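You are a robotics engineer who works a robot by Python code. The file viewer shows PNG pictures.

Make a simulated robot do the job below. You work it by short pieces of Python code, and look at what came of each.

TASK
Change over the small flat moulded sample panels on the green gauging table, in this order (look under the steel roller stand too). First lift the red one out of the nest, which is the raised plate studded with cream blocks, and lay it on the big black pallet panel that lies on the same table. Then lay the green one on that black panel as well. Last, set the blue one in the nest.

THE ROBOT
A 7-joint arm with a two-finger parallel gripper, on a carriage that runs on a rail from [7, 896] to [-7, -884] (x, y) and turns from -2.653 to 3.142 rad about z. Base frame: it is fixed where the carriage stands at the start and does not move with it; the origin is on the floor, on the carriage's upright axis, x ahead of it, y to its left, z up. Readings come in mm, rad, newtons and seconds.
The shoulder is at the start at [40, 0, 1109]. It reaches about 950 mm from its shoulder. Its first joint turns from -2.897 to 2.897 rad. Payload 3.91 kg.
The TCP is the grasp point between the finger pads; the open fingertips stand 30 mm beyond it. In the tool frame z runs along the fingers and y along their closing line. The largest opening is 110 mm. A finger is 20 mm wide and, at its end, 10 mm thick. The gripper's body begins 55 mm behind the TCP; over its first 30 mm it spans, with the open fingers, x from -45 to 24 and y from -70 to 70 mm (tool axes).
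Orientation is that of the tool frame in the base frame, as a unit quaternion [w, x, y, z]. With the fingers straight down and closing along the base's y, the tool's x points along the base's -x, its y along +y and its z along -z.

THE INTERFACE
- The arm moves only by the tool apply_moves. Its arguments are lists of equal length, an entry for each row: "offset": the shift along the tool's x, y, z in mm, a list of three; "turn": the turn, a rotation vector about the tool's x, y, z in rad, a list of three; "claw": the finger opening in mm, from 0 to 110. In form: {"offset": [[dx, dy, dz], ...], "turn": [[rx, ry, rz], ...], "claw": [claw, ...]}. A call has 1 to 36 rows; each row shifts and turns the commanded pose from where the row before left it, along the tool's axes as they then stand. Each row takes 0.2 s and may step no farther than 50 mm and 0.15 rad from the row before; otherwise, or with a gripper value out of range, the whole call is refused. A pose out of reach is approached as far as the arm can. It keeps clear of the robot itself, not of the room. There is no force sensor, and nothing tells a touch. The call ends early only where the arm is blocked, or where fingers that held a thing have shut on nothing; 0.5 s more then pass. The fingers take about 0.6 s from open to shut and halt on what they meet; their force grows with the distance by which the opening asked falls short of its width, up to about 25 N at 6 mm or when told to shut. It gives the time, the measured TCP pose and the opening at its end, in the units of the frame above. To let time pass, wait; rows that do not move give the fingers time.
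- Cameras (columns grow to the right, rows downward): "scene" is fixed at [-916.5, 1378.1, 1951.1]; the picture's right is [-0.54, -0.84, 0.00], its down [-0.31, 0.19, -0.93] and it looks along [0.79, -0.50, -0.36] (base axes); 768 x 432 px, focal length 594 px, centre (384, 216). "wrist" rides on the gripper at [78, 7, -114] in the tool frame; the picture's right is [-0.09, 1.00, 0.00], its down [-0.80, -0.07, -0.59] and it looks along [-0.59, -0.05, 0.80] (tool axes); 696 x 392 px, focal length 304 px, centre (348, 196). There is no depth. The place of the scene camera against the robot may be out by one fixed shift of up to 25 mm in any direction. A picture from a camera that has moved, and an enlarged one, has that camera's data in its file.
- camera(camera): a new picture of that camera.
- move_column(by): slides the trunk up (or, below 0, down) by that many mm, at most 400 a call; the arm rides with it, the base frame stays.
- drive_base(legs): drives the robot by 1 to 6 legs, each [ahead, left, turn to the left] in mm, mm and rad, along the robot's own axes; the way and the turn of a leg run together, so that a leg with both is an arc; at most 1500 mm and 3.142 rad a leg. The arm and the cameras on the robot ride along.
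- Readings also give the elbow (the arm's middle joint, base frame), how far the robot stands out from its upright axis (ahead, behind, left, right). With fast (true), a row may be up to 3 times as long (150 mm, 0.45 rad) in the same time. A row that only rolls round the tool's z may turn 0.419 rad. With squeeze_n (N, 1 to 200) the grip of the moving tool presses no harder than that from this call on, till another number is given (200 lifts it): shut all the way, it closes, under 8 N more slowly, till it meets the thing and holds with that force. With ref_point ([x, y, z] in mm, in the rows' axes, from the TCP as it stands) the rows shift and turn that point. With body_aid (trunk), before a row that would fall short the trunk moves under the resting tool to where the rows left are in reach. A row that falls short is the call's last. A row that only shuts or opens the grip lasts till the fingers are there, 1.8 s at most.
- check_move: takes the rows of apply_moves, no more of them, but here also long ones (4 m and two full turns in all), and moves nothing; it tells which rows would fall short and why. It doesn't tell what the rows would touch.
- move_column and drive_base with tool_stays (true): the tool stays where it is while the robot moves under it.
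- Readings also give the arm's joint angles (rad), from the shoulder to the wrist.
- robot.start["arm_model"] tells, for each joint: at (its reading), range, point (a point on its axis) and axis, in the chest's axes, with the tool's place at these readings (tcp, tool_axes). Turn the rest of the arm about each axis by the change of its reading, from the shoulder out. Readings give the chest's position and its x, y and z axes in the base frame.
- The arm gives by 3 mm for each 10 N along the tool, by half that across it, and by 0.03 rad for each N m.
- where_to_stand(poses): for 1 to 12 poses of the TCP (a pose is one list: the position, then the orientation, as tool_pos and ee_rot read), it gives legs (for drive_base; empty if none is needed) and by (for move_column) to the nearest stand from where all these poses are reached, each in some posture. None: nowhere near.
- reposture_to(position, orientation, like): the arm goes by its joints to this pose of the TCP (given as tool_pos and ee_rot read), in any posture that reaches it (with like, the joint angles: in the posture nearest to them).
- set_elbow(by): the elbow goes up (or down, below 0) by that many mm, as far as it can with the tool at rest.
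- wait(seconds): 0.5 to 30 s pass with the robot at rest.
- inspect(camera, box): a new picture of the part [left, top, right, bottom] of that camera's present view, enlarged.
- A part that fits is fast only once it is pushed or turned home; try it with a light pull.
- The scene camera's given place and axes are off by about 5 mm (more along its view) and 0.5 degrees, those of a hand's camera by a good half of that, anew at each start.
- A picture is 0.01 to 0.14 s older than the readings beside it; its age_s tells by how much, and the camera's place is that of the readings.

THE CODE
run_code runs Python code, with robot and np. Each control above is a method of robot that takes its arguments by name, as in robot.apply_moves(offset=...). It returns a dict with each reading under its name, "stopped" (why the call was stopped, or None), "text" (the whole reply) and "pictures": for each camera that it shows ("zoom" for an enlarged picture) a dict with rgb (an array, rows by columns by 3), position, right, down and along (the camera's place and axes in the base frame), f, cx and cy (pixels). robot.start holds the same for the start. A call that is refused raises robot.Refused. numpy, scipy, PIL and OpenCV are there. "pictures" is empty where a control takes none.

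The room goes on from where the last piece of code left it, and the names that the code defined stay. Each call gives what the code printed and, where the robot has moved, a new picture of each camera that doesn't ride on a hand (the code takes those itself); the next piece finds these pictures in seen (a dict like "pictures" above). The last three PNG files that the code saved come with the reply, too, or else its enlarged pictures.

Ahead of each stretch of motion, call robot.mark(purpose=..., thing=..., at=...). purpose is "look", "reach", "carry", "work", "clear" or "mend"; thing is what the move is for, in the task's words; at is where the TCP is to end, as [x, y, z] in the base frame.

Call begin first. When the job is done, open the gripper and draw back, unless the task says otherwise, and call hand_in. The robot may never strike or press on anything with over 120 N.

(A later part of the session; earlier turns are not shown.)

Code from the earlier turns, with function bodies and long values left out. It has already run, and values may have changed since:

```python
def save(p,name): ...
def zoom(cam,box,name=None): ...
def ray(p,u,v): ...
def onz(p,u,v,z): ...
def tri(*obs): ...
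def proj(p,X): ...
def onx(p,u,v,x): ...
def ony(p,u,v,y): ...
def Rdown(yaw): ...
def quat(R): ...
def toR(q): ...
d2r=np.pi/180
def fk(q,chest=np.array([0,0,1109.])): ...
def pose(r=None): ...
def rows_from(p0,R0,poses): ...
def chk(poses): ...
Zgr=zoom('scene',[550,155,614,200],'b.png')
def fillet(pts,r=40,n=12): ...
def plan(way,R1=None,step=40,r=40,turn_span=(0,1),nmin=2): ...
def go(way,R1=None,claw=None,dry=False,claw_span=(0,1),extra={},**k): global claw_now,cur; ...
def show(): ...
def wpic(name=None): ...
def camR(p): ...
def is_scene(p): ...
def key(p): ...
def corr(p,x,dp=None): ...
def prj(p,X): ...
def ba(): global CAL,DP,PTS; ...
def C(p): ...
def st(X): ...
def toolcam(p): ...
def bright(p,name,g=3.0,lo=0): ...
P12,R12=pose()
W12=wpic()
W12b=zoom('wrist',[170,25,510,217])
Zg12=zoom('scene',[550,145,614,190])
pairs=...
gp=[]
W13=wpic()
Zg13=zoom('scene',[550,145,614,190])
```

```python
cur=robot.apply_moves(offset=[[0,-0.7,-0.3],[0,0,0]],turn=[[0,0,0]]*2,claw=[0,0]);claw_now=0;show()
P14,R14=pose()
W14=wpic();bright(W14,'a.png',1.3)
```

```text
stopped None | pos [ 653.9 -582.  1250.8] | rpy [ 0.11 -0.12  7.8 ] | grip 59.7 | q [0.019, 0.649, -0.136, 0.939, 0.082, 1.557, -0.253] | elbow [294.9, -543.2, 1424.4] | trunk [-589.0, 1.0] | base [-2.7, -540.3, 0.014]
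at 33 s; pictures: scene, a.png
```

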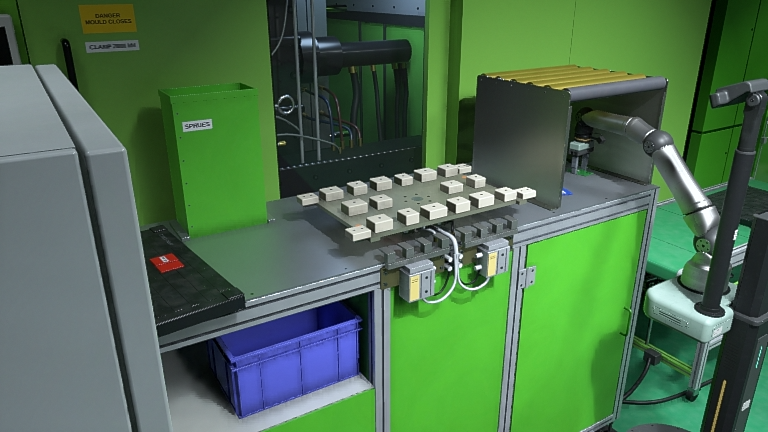

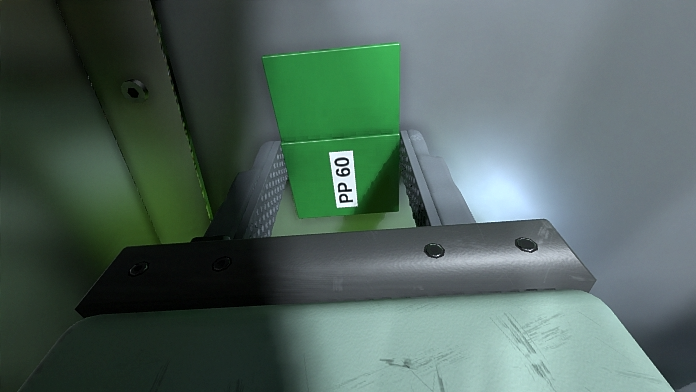

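```python
robot.mark(purpose='carry',thing='green sample panel',at=[475,1082,1290.5])
go([[652,-581,1290],[330,-543,1296],[300,-540,1376]],Rdown(1.3*d2r),r=40,step=40,turn_span=(.15,1))
W15=wpic();bright(W15,'a.png',1.3);Zs4=zoom('scene',[540,70,740,220],'b.png');print(cur['stands out'])
```

```text
stopped None | pos [ 297.9 -538.5 1376.7] | rpy [-0.11  0.    1.03] | grip 59.7 | q [-0.084, -0.347, -0.068, 1.833, -0.024, 1.653, 0.01] | elbow [-57.5, -547.1, 1512.7] | trunk [-589.0, 1.0] | base [-2.8, -540.3, 0.014]
[347.0, 209.0, 1645.0, 559.0]
at 36 s; pictures: scene, a.png, b.png
```

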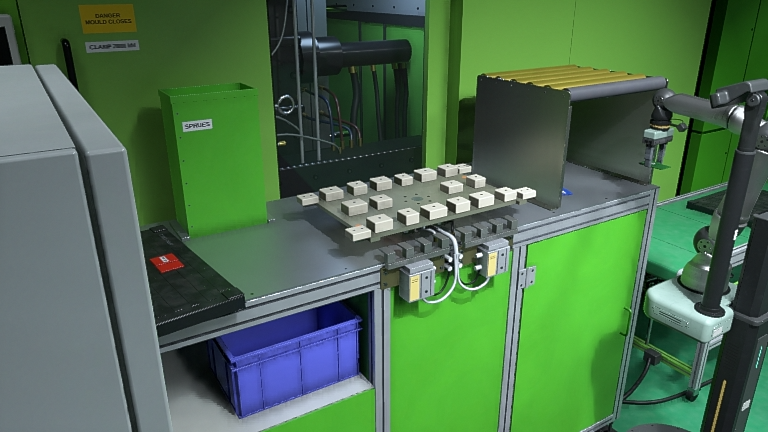

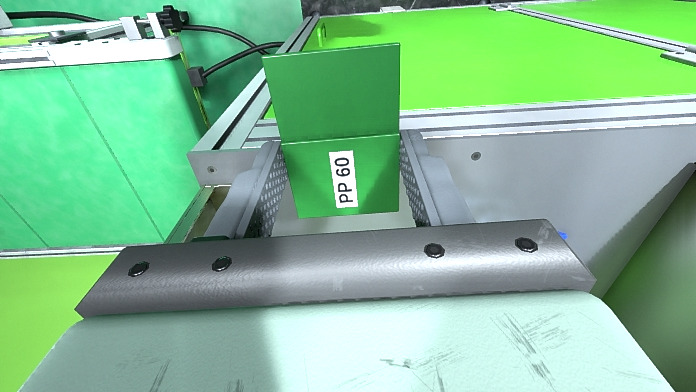

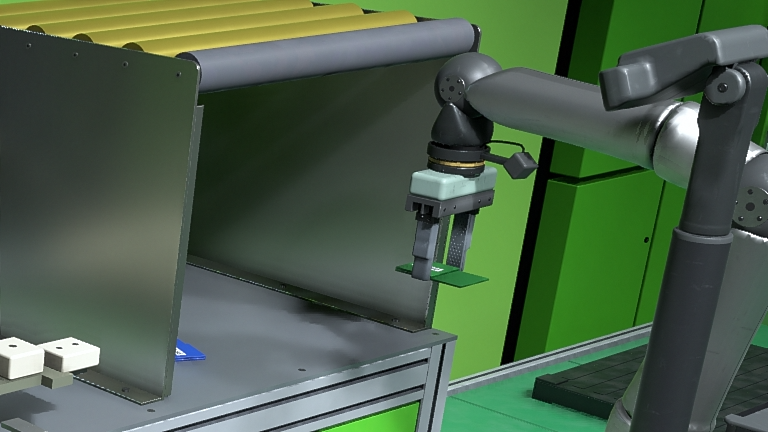

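```python
cur=robot.drive_base(legs=[[30,1410,0]]);show()
W16=wpic();bright(W16,'a.png',1.5)
```

```text
stopped None | pos [ 309.3  842.3 1376.4] | rpy [-0.11 -0.11  0.23] | grip 59.7 | q [-0.084, -0.346, -0.068, 1.831, -0.024, 1.653, 0.01] | elbow [-45.3, 836.1, 1514.1] | trunk [-589.0, 1.0] | base [10.3, 848.4, -0.005]
at 42 s; pictures: scene, a.png
```

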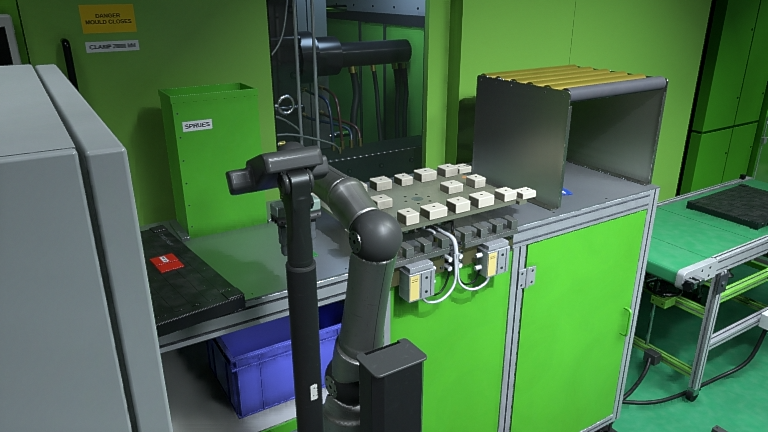

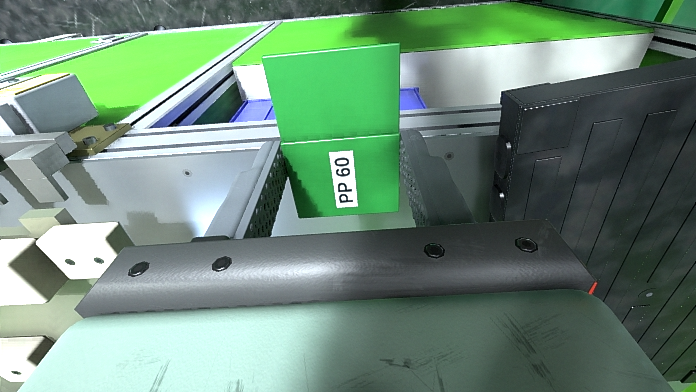

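```python
go([[475,1081.7,1332],[475,1081.7,1292.5]],Rdown(6.3*d2r),step=34,r=45,turn_span=(0,.8))
P17,R17=pose()
W17=wpic();bright(W17,'a.png',2);Zk6=zoom('scene',[140,245,230,305]);bright(Zk6,'b.png',2)
```

```text
stopped None | pos [ 474.2 1081.8 1293.5] | rpy [-0.24 -0.1   6.54] | grip 59.7 | q [-0.312, 0.241, 0.239, 1.456, -0.061, 1.45, 0.436] | elbow [162.4, 896.1, 1505.2] | trunk [-589.0, 1.0] | base [10.3, 848.2, -0.005]
at 45 s; pictures: scene, a.png, b.png
```

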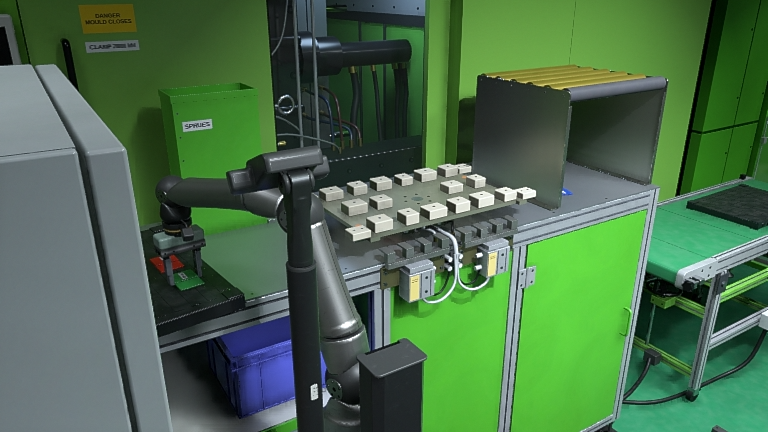

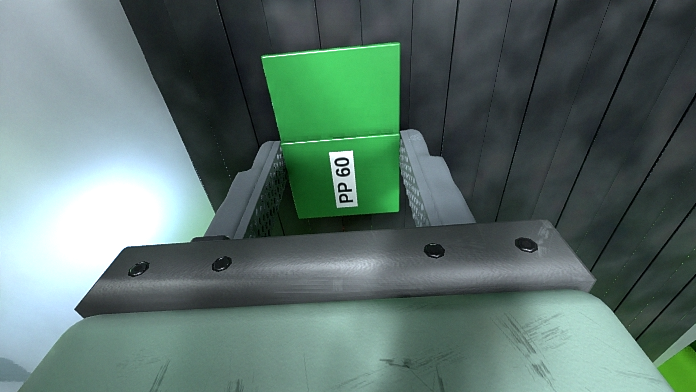

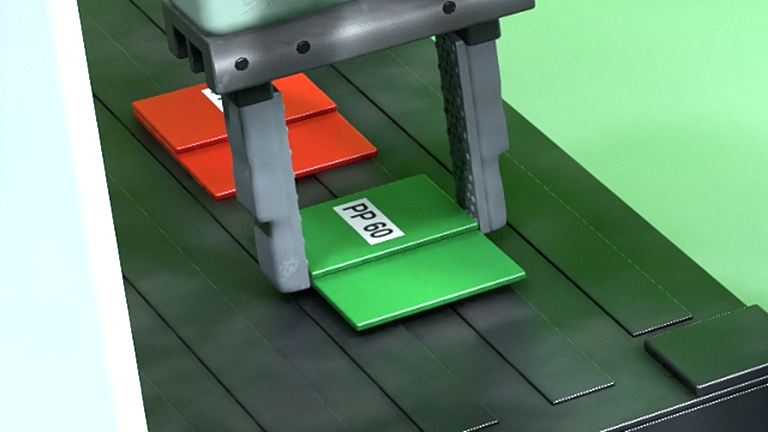

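```python
cur=robot.apply_moves(offset=[[0,0,3.2]],turn=[[0,0,0]],claw=[0]);show()
robot.mark(purpose='clear',thing='green sample panel',at=[310,845,1370])
cur=robot.apply_moves(offset=[[0,0,0]],turn=[[0,0,0]],claw=[80]);claw_now=80
p,_=pose()
go([[p[0],p[1],1345],[310,845,1370]],Rdown(0),r=35,turn_span=(.15,1),step=45)
Zk7=zoom('scene',[140,245,230,305]);bright(Zk7,'a.png',2)
Zb2=zoom('scene',[545,172,609,208],'b.png')
print(cur['stands out'])
```

```text
stopped None | pos [ 474.7 1081.4 1290.3] | rpy [-0.11  0.01  6.65] | grip 59.7 | q [-0.312, 0.243, 0.239, 1.464, -0.061, 1.442, 0.436] | elbow [166.1, 894.2, 1504.9] | trunk [-589.0, 1.0] | base [10.3, 848.2, -0.005]
stopped None | pos [ 306.2  846.7 1369.7] | rpy [ 0.   -0.23 -0.23] | grip 80.3 | q [-0.07, -0.356, -0.047, 1.861, -0.016, 1.634, 0.03] | elbow [-50.9, 839.7, 1511.1] | trunk [-589.0, 1.0] | base [10.3, 848.2, -0.005]
[346.0, 209.0, 259.0, 1943.0]
at 49 s; pictures: scene, a.png, b.png
```

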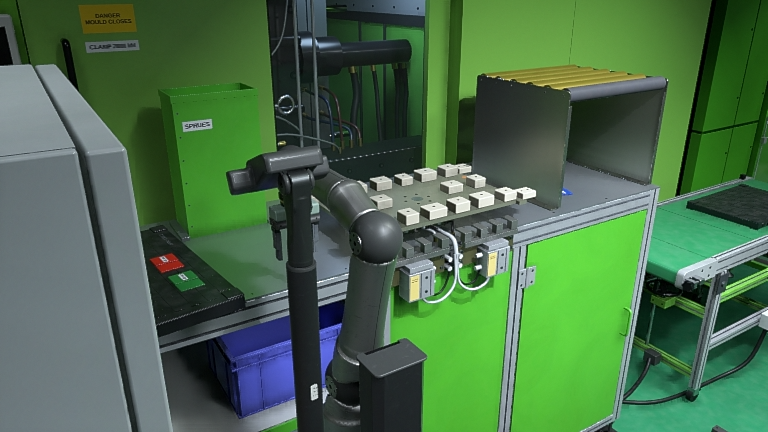

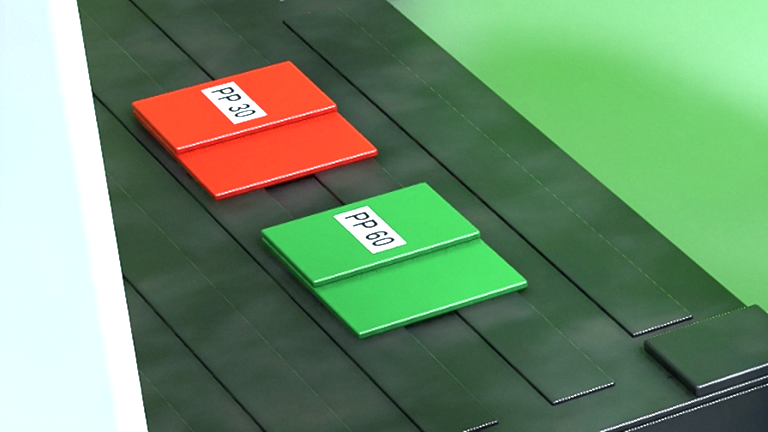

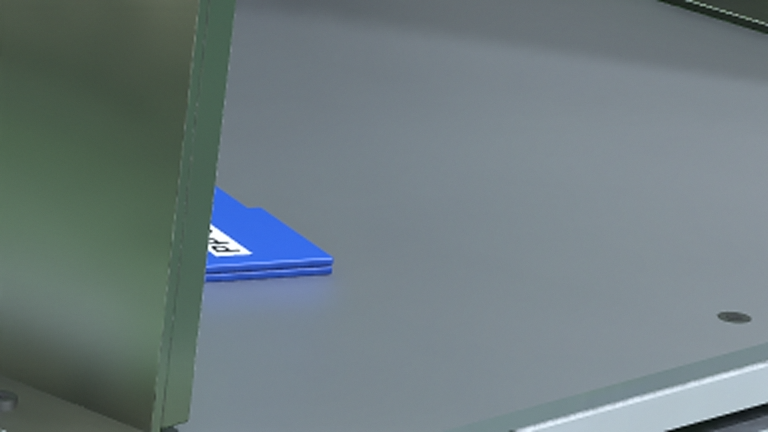

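```python
b0,b1,b2=[onz(C(Zb2),u,v,1227) for u,v in [(333,258),(206,266),(260,208)]]
print(b0,b1,b2,np.linalg.norm(b2-b0))
ya=np.arctan2(*(b2-b0)[[1,0]]);yb=np.arctan2(*(b1-b0)[[1,0]])-np.pi/2;print(ya/d2r,yb/d2r)
yawb=(ya+yb)/2;es=np.array([np.cos(yawb),np.sin(yawb),0]);et=np.array([-es[1],es[0],0])
GB=b0+29.6*et+38*es;print(GB)
robot.mark(purpose='reach',thing='blue sample panel',at=[GB[0],GB[1],1252.5])
cur=robot.drive_base(legs=[[-5,-1195,0]]);show()
W18=wpic();bright(W18,'a.png',1.3)
```

```text
[ 475.92913017 -339.35932272 1227.        ] [ 491.84748767 -300.50014775 1227.        ] [ 521.65043841 -357.89639187 1227.        ] 49.3362033378339
-22.069410237197523 -22.276076182296144
[ 522.29008732 -326.28944696 1227.        ]
stopped None | pos [ 297.4 -363.4 1367.9] | rpy [ 0.12 -0.11 -0.57] | grip 80.3 | q [-0.07, -0.354, -0.045, 1.859, -0.016, 1.635, 0.03] | elbow [-62.1, -369.5, 1513.8] | trunk [-589.0, 1.0] | base [-1.1, -361.8, -0.005]
at 55 s; pictures: scene, a.png
```

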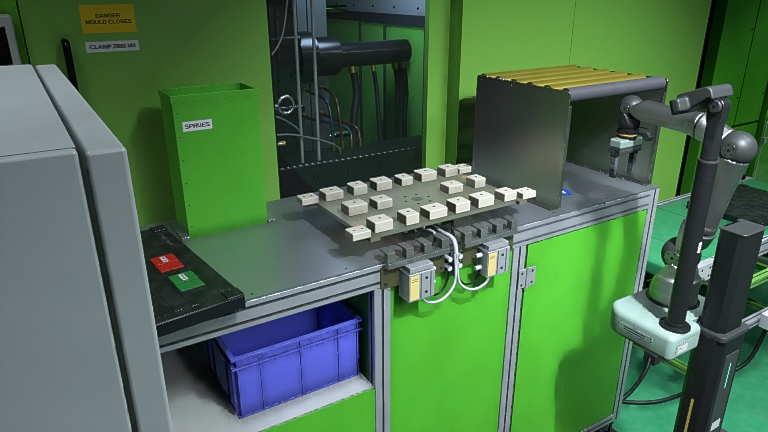

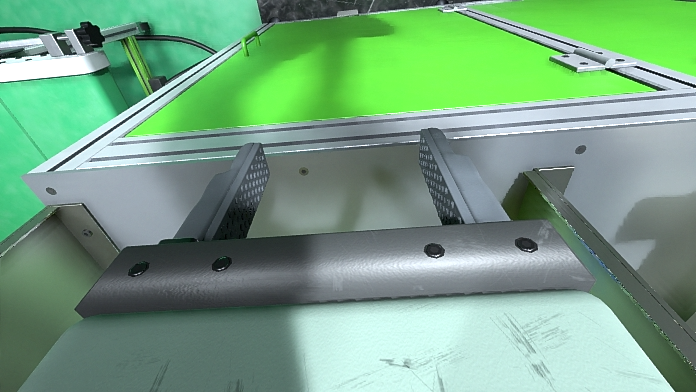

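```python
go([[345,-358,1296],[GB[0]-25,GB[1]-2,1290],[GB[0],GB[1],1272]],Rdown(yawb),r=40,step=40,turn_span=(0,.85))
P19,R19=pose()
W19=wpic();bright(W19,'a.png',1.3);W19b=zoom('wrist',[170,35,510,227]);bright(W19b,'b.png',1.3);Zb3=zoom('scene',[535,160,615,205],'c.png')
```

```text
stopped None | pos [ 522.9 -325.  1273.4] | rpy [ -0.13   0.09 -22.26] | grip 80.3 | q [-0.061, 0.239, 0.024, 1.506, -0.005, 1.398, 0.466] | elbow [165.0, -353.8, 1502.4] | trunk [-589.0, 1.0] | base [-1.1, -362.1, -0.005]
at 57 s; pictures: scene, a.png, b.png, c.png
```

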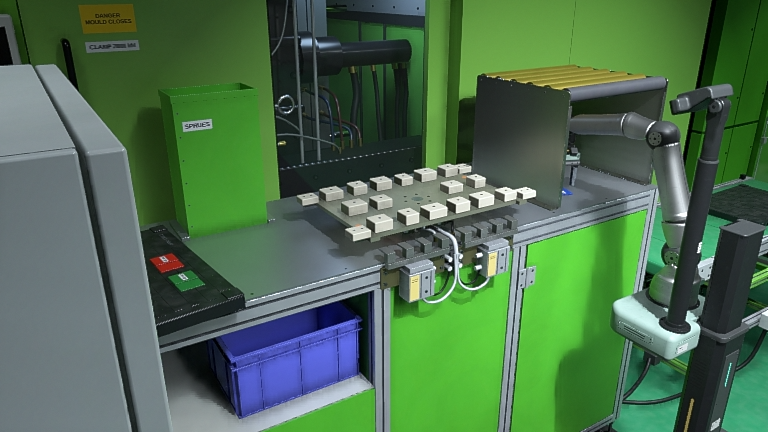

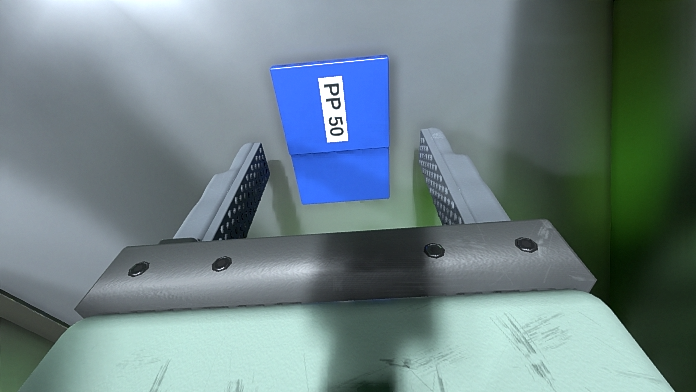

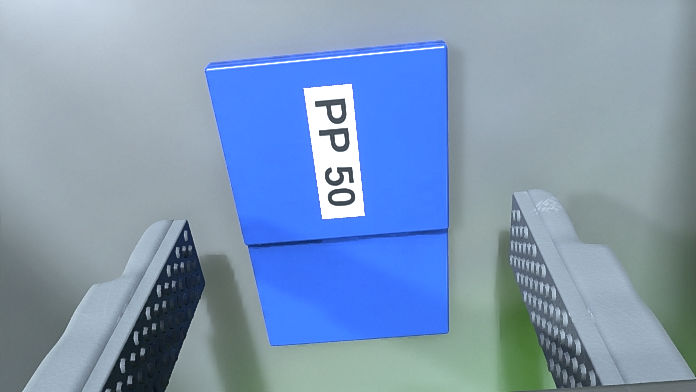

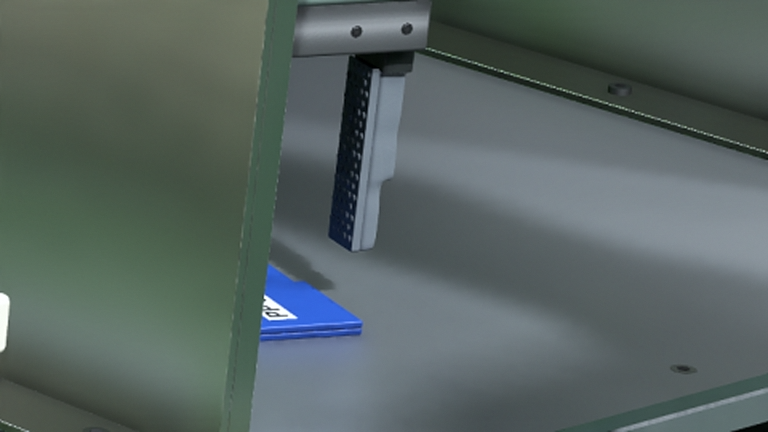

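```python
q=[onz(C(W19b),u,v,z) for u,v,z in [(205,70,1226.5),(448,46,1226.5),(245,245,1226.5),(449,228,1226.5),(271,346,1223.5),(449,333,1223.5)]]
print(np.round(q,1),[round(np.linalg.norm(q[i]-q[j]),1) for i,j in ((0,1),(2,3),(4,5),(0,4),(1,5))])
print(tri((C(W19b),205,70),(C(Zb2),333,258)))
dv=q[4]+q[5]-q[0]-q[1];yawb=np.arctan2(dv[1],dv[0]);es=np.array([np.cos(yawb),np.sin(yawb),0])
GB=(q[0]+q[1])/2+38*es;print(GB,yawb/d2r)
if np.linalg.norm(GB[:2]-P19[:2])<8:
    robot.mark(purpose='reach',thing='blue sample panel',at=[GB[0],GB[1],1252.3])
    go([[GB[0],GB[1],1252.3]],Rdown(yawb),step=14)
W20=wpic();bright(W20,'a.png',1.3);Zb4=zoom('scene',[535,160,615,205],'b.png')
```

```text
[[ 473.6 -340.4 1226.5]
 [ 495.8 -285.3 1226.5]
 [ 518.7 -358.9 1226.5]
 [ 540.9 -303.8 1226.5]
 [ 555.8 -373.8 1223.5]
 [ 578.  -318.9 1223.5]] [np.float64(59.4), np.float64(59.3), np.float64(59.2), np.float64(88.7), np.float64(88.8)]
(array([ 474.3, -339.3, 1227.5]), [1.2, 1.2])
[ 519.8994756  -327.23391946 1226.5       ] -22.18761730179305
stopped None | pos [ 519.4 -328.3 1252.7] | rpy [  0.     0.   -22.26] | grip 80.3 | q [-0.056, 0.234, 0.021, 1.573, -0.003, 1.335, 0.459] | elbow [162.5, -356.6, 1507.6] | trunk [-589.0, 1.0] | base [-1.1, -362.1, -0.005]
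at 58 s; pictures: scene, a.png, b.png
```

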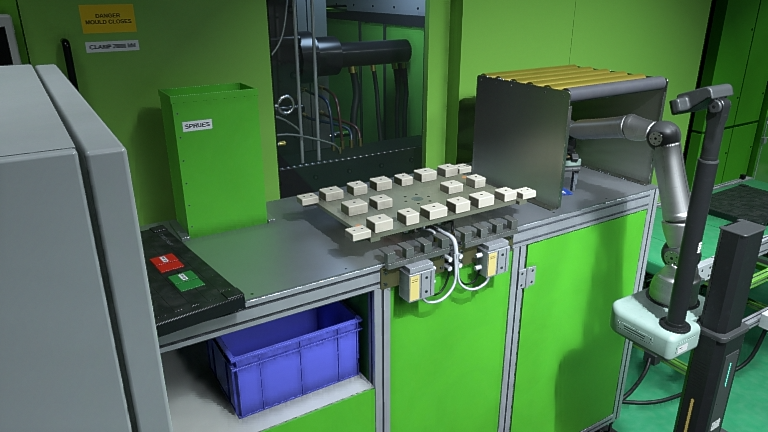

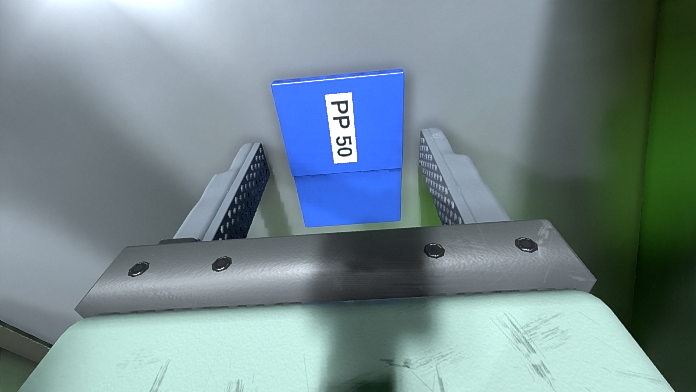

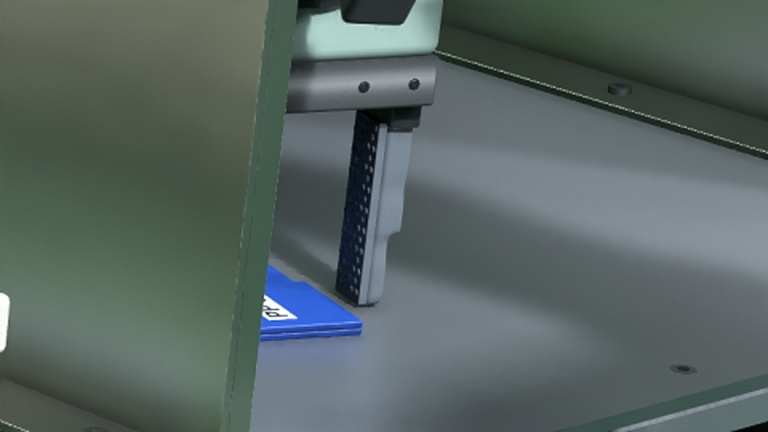

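```python
cur=robot.apply_moves(offset=[[0,1,0.3],[0,0,0]],turn=[[0,0,0]]*2,claw=[0,0]);claw_now=0;show()
P21,R21=pose();W21=wpic();bright(W21,'a.png',1.3)
if 57<cur['grip_width']<62:
    robot.mark(purpose='carry',thing='blue sample panel',at=[565,301,1331.5])
    go([[P21[0]-2,P21[1],1290],[330,-358,1296],[300,-362,1385]],Rdown(0),r=40,step=40,turn_span=(.15,1))
    W22=wpic();bright(W22,'b.png',1.3);print(cur['stands out'])
```

```text
stopped None | pos [ 521.  -326.9 1252.6] | rpy [  0.     0.   -22.26] | grip 59.6 | q [-0.059, 0.237, 0.023, 1.569, -0.003, 1.337, 0.463] | elbow [165.6, -355.2, 1505.6] | trunk [-589.0, 1.0] | base [-1.1, -362.1, -0.005]
stopped None | pos [ 298.4 -363.  1383.1] | rpy [-0.11 -0.11  0.11] | grip 59.5 | q [-0.056, -0.346, -0.035, 1.813, -0.014, 1.672, 0.012] | elbow [-55.8, -366.3, 1512.0] | trunk [-589.0, 1.0] | base [-1.1, -362.1, -0.005]
[347.0, 209.0, 1467.0, 734.0]
at 61 s; pictures: scene, a.png, b.png
```

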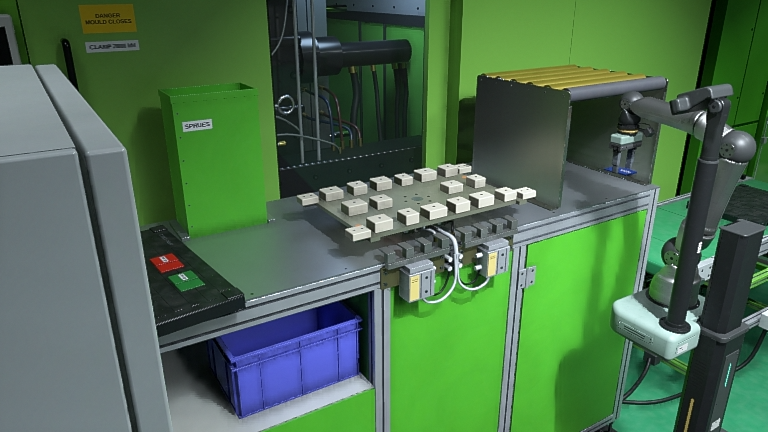

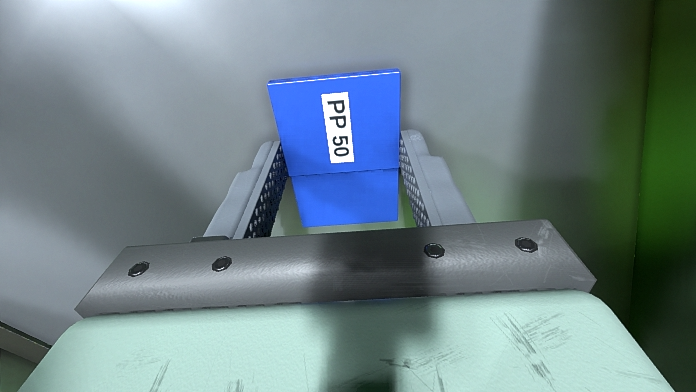

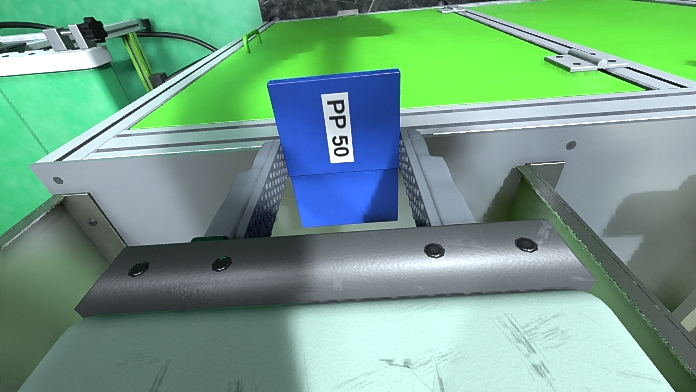

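```python
robot.mark(purpose='carry',thing='blue sample panel',at=[568,301,1331.5])
cur=robot.drive_base(legs=[[2,663,0]]);show()
if cur['stopped'] is None and cur['grip_width']>55:
    go([[568,301,1394],[568,301,1335]],Rdown(0),r=45,step=34)
P23,R23=pose()
W23=wpic('a.png');Zn=zoom('scene',[385,178,449,214],'b.png')
```

```text
stopped None | pos [ 305.   290.9 1384.4] | rpy [-0.12 -0.11  0.57] | grip 59.5 | q [-0.056, -0.344, -0.033, 1.812, -0.014, 1.672, 0.016] | elbow [-50.1, 284.0, 1513.4] | trunk [-589.0, 1.0] | base [3.3, 289.6, 0.0]
stopped None | pos [ 567.9  302.3 1335. ] | rpy [-0.11  0.11  0.11] | grip 59.5 | q [-0.047, 0.353, -0.037, 1.176, 0.01, 1.614, 0.014] | elbow [209.1, 295.1, 1486.8] | trunk [-589.0, 1.0] | base [3.3, 290.0, 0.0]
at 68 s; pictures: scene, a.png, b.png
```

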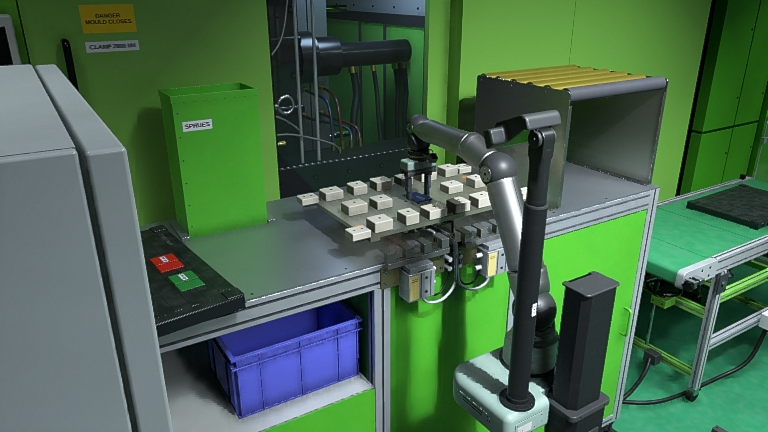

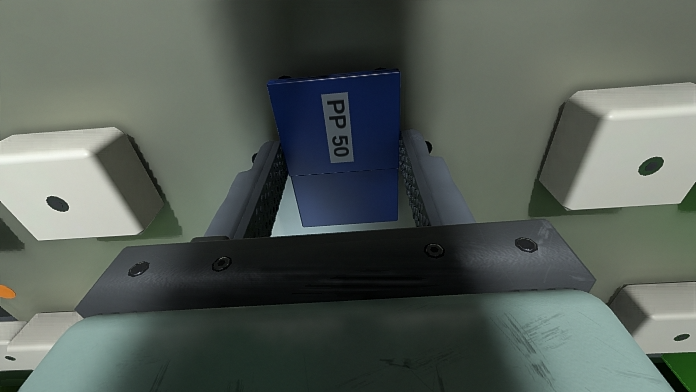

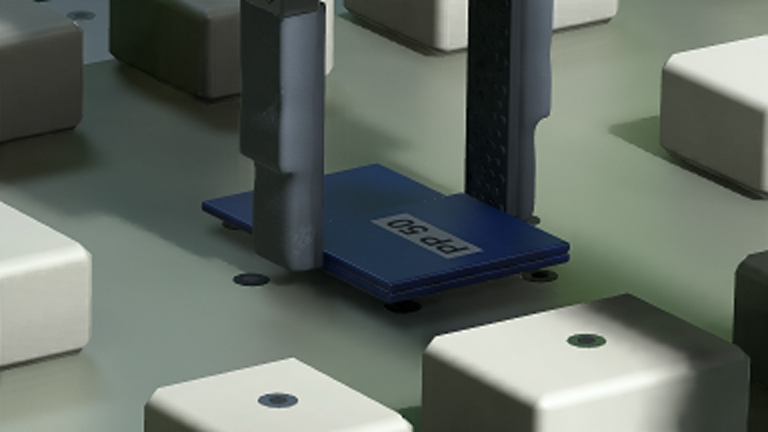

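```python
print(tri((C(W23),267.5,83),(C(Zn),570,244)),tri((C(W23),400,71.5),(C(Zn),390,283)))
cur=robot.apply_moves(offset=[[0,0,3.5]],turn=[[0,0,0]],claw=[0]);show()
robot.mark(purpose='clear',thing='blue sample panel',at=[400,300,1450])
cur=robot.apply_moves(offset=[[0,0,0]],turn=[[0,0,0]],claw=[85]);claw_now=85
p,_=pose()
go([[p[0],p[1],1405],[400,300,1450]],r=35,step=40)
Zn2=zoom('scene',[350,160,490,240],'a.png');Zk8=zoom('scene',[130,220,290,340]);bright(Zk8,'b.png',1.6);W24=wpic('c.png')
```

```text
(array([ 527.2,  272.7, 1309.5]), [0.1, 0.1]) (array([ 527.6,  331.2, 1309.6]), [0.2, 0.2])
stopped None | pos [ 565.9  301.7 1332. ] | rpy [-0.11  0.11 -0.  ] | grip 59.5 | q [-0.047, 0.351, -0.037, 1.189, 0.01, 1.604, 0.014] | elbow [206.2, 297.5, 1486.5] | trunk [-589.0, 1.0] | base [3.3, 290.0, 0.0]
stopped None | pos [ 402.   299.5 1447.9] | rpy [-0.11  0.    0.  ] | grip 85.4 | q [-0.058, -0.042, -0.028, 1.356, -0.003, 1.829, 0.03] | elbow [64.6, 287.8, 1525.2] | trunk [-589.0, 1.0] | base [3.2, 290.0, 0.0]
at 71 s; pictures: scene, a.png, b.png, c.png
```

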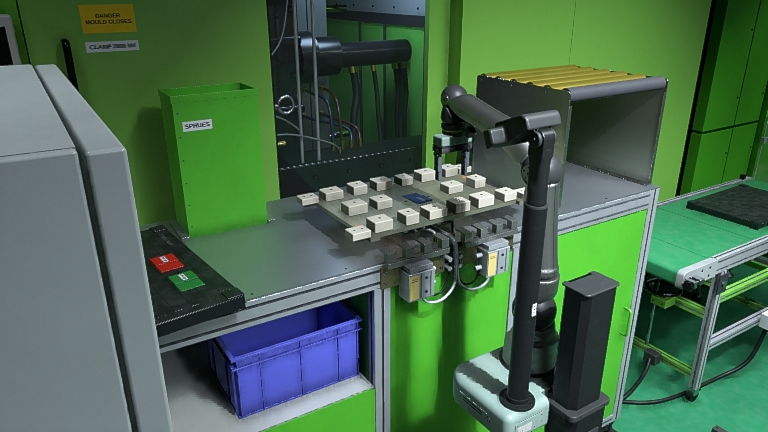

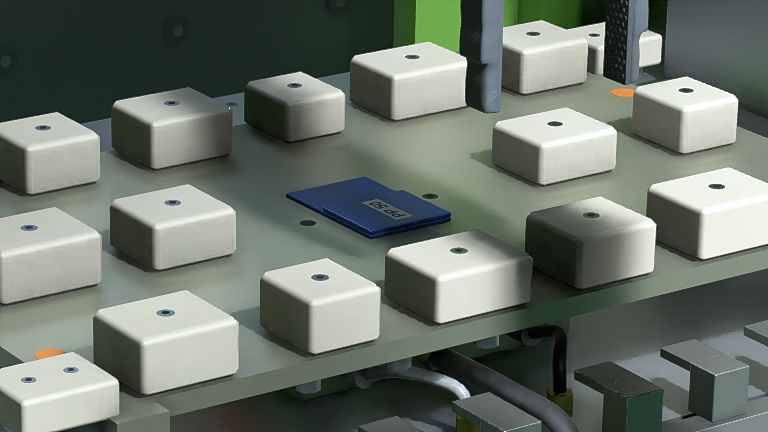

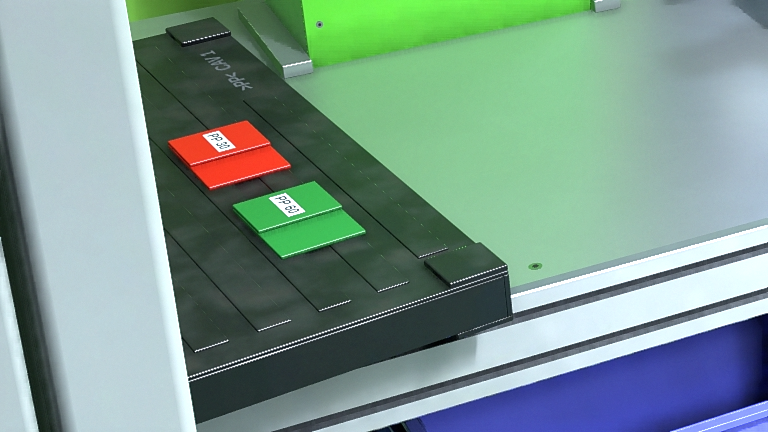

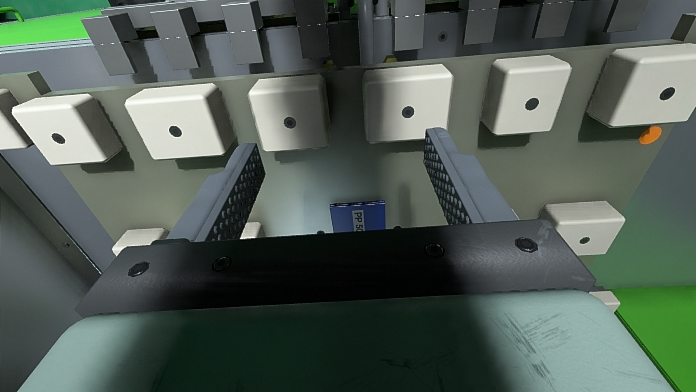

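Request:
hand_in()

```text
Handed in.
```

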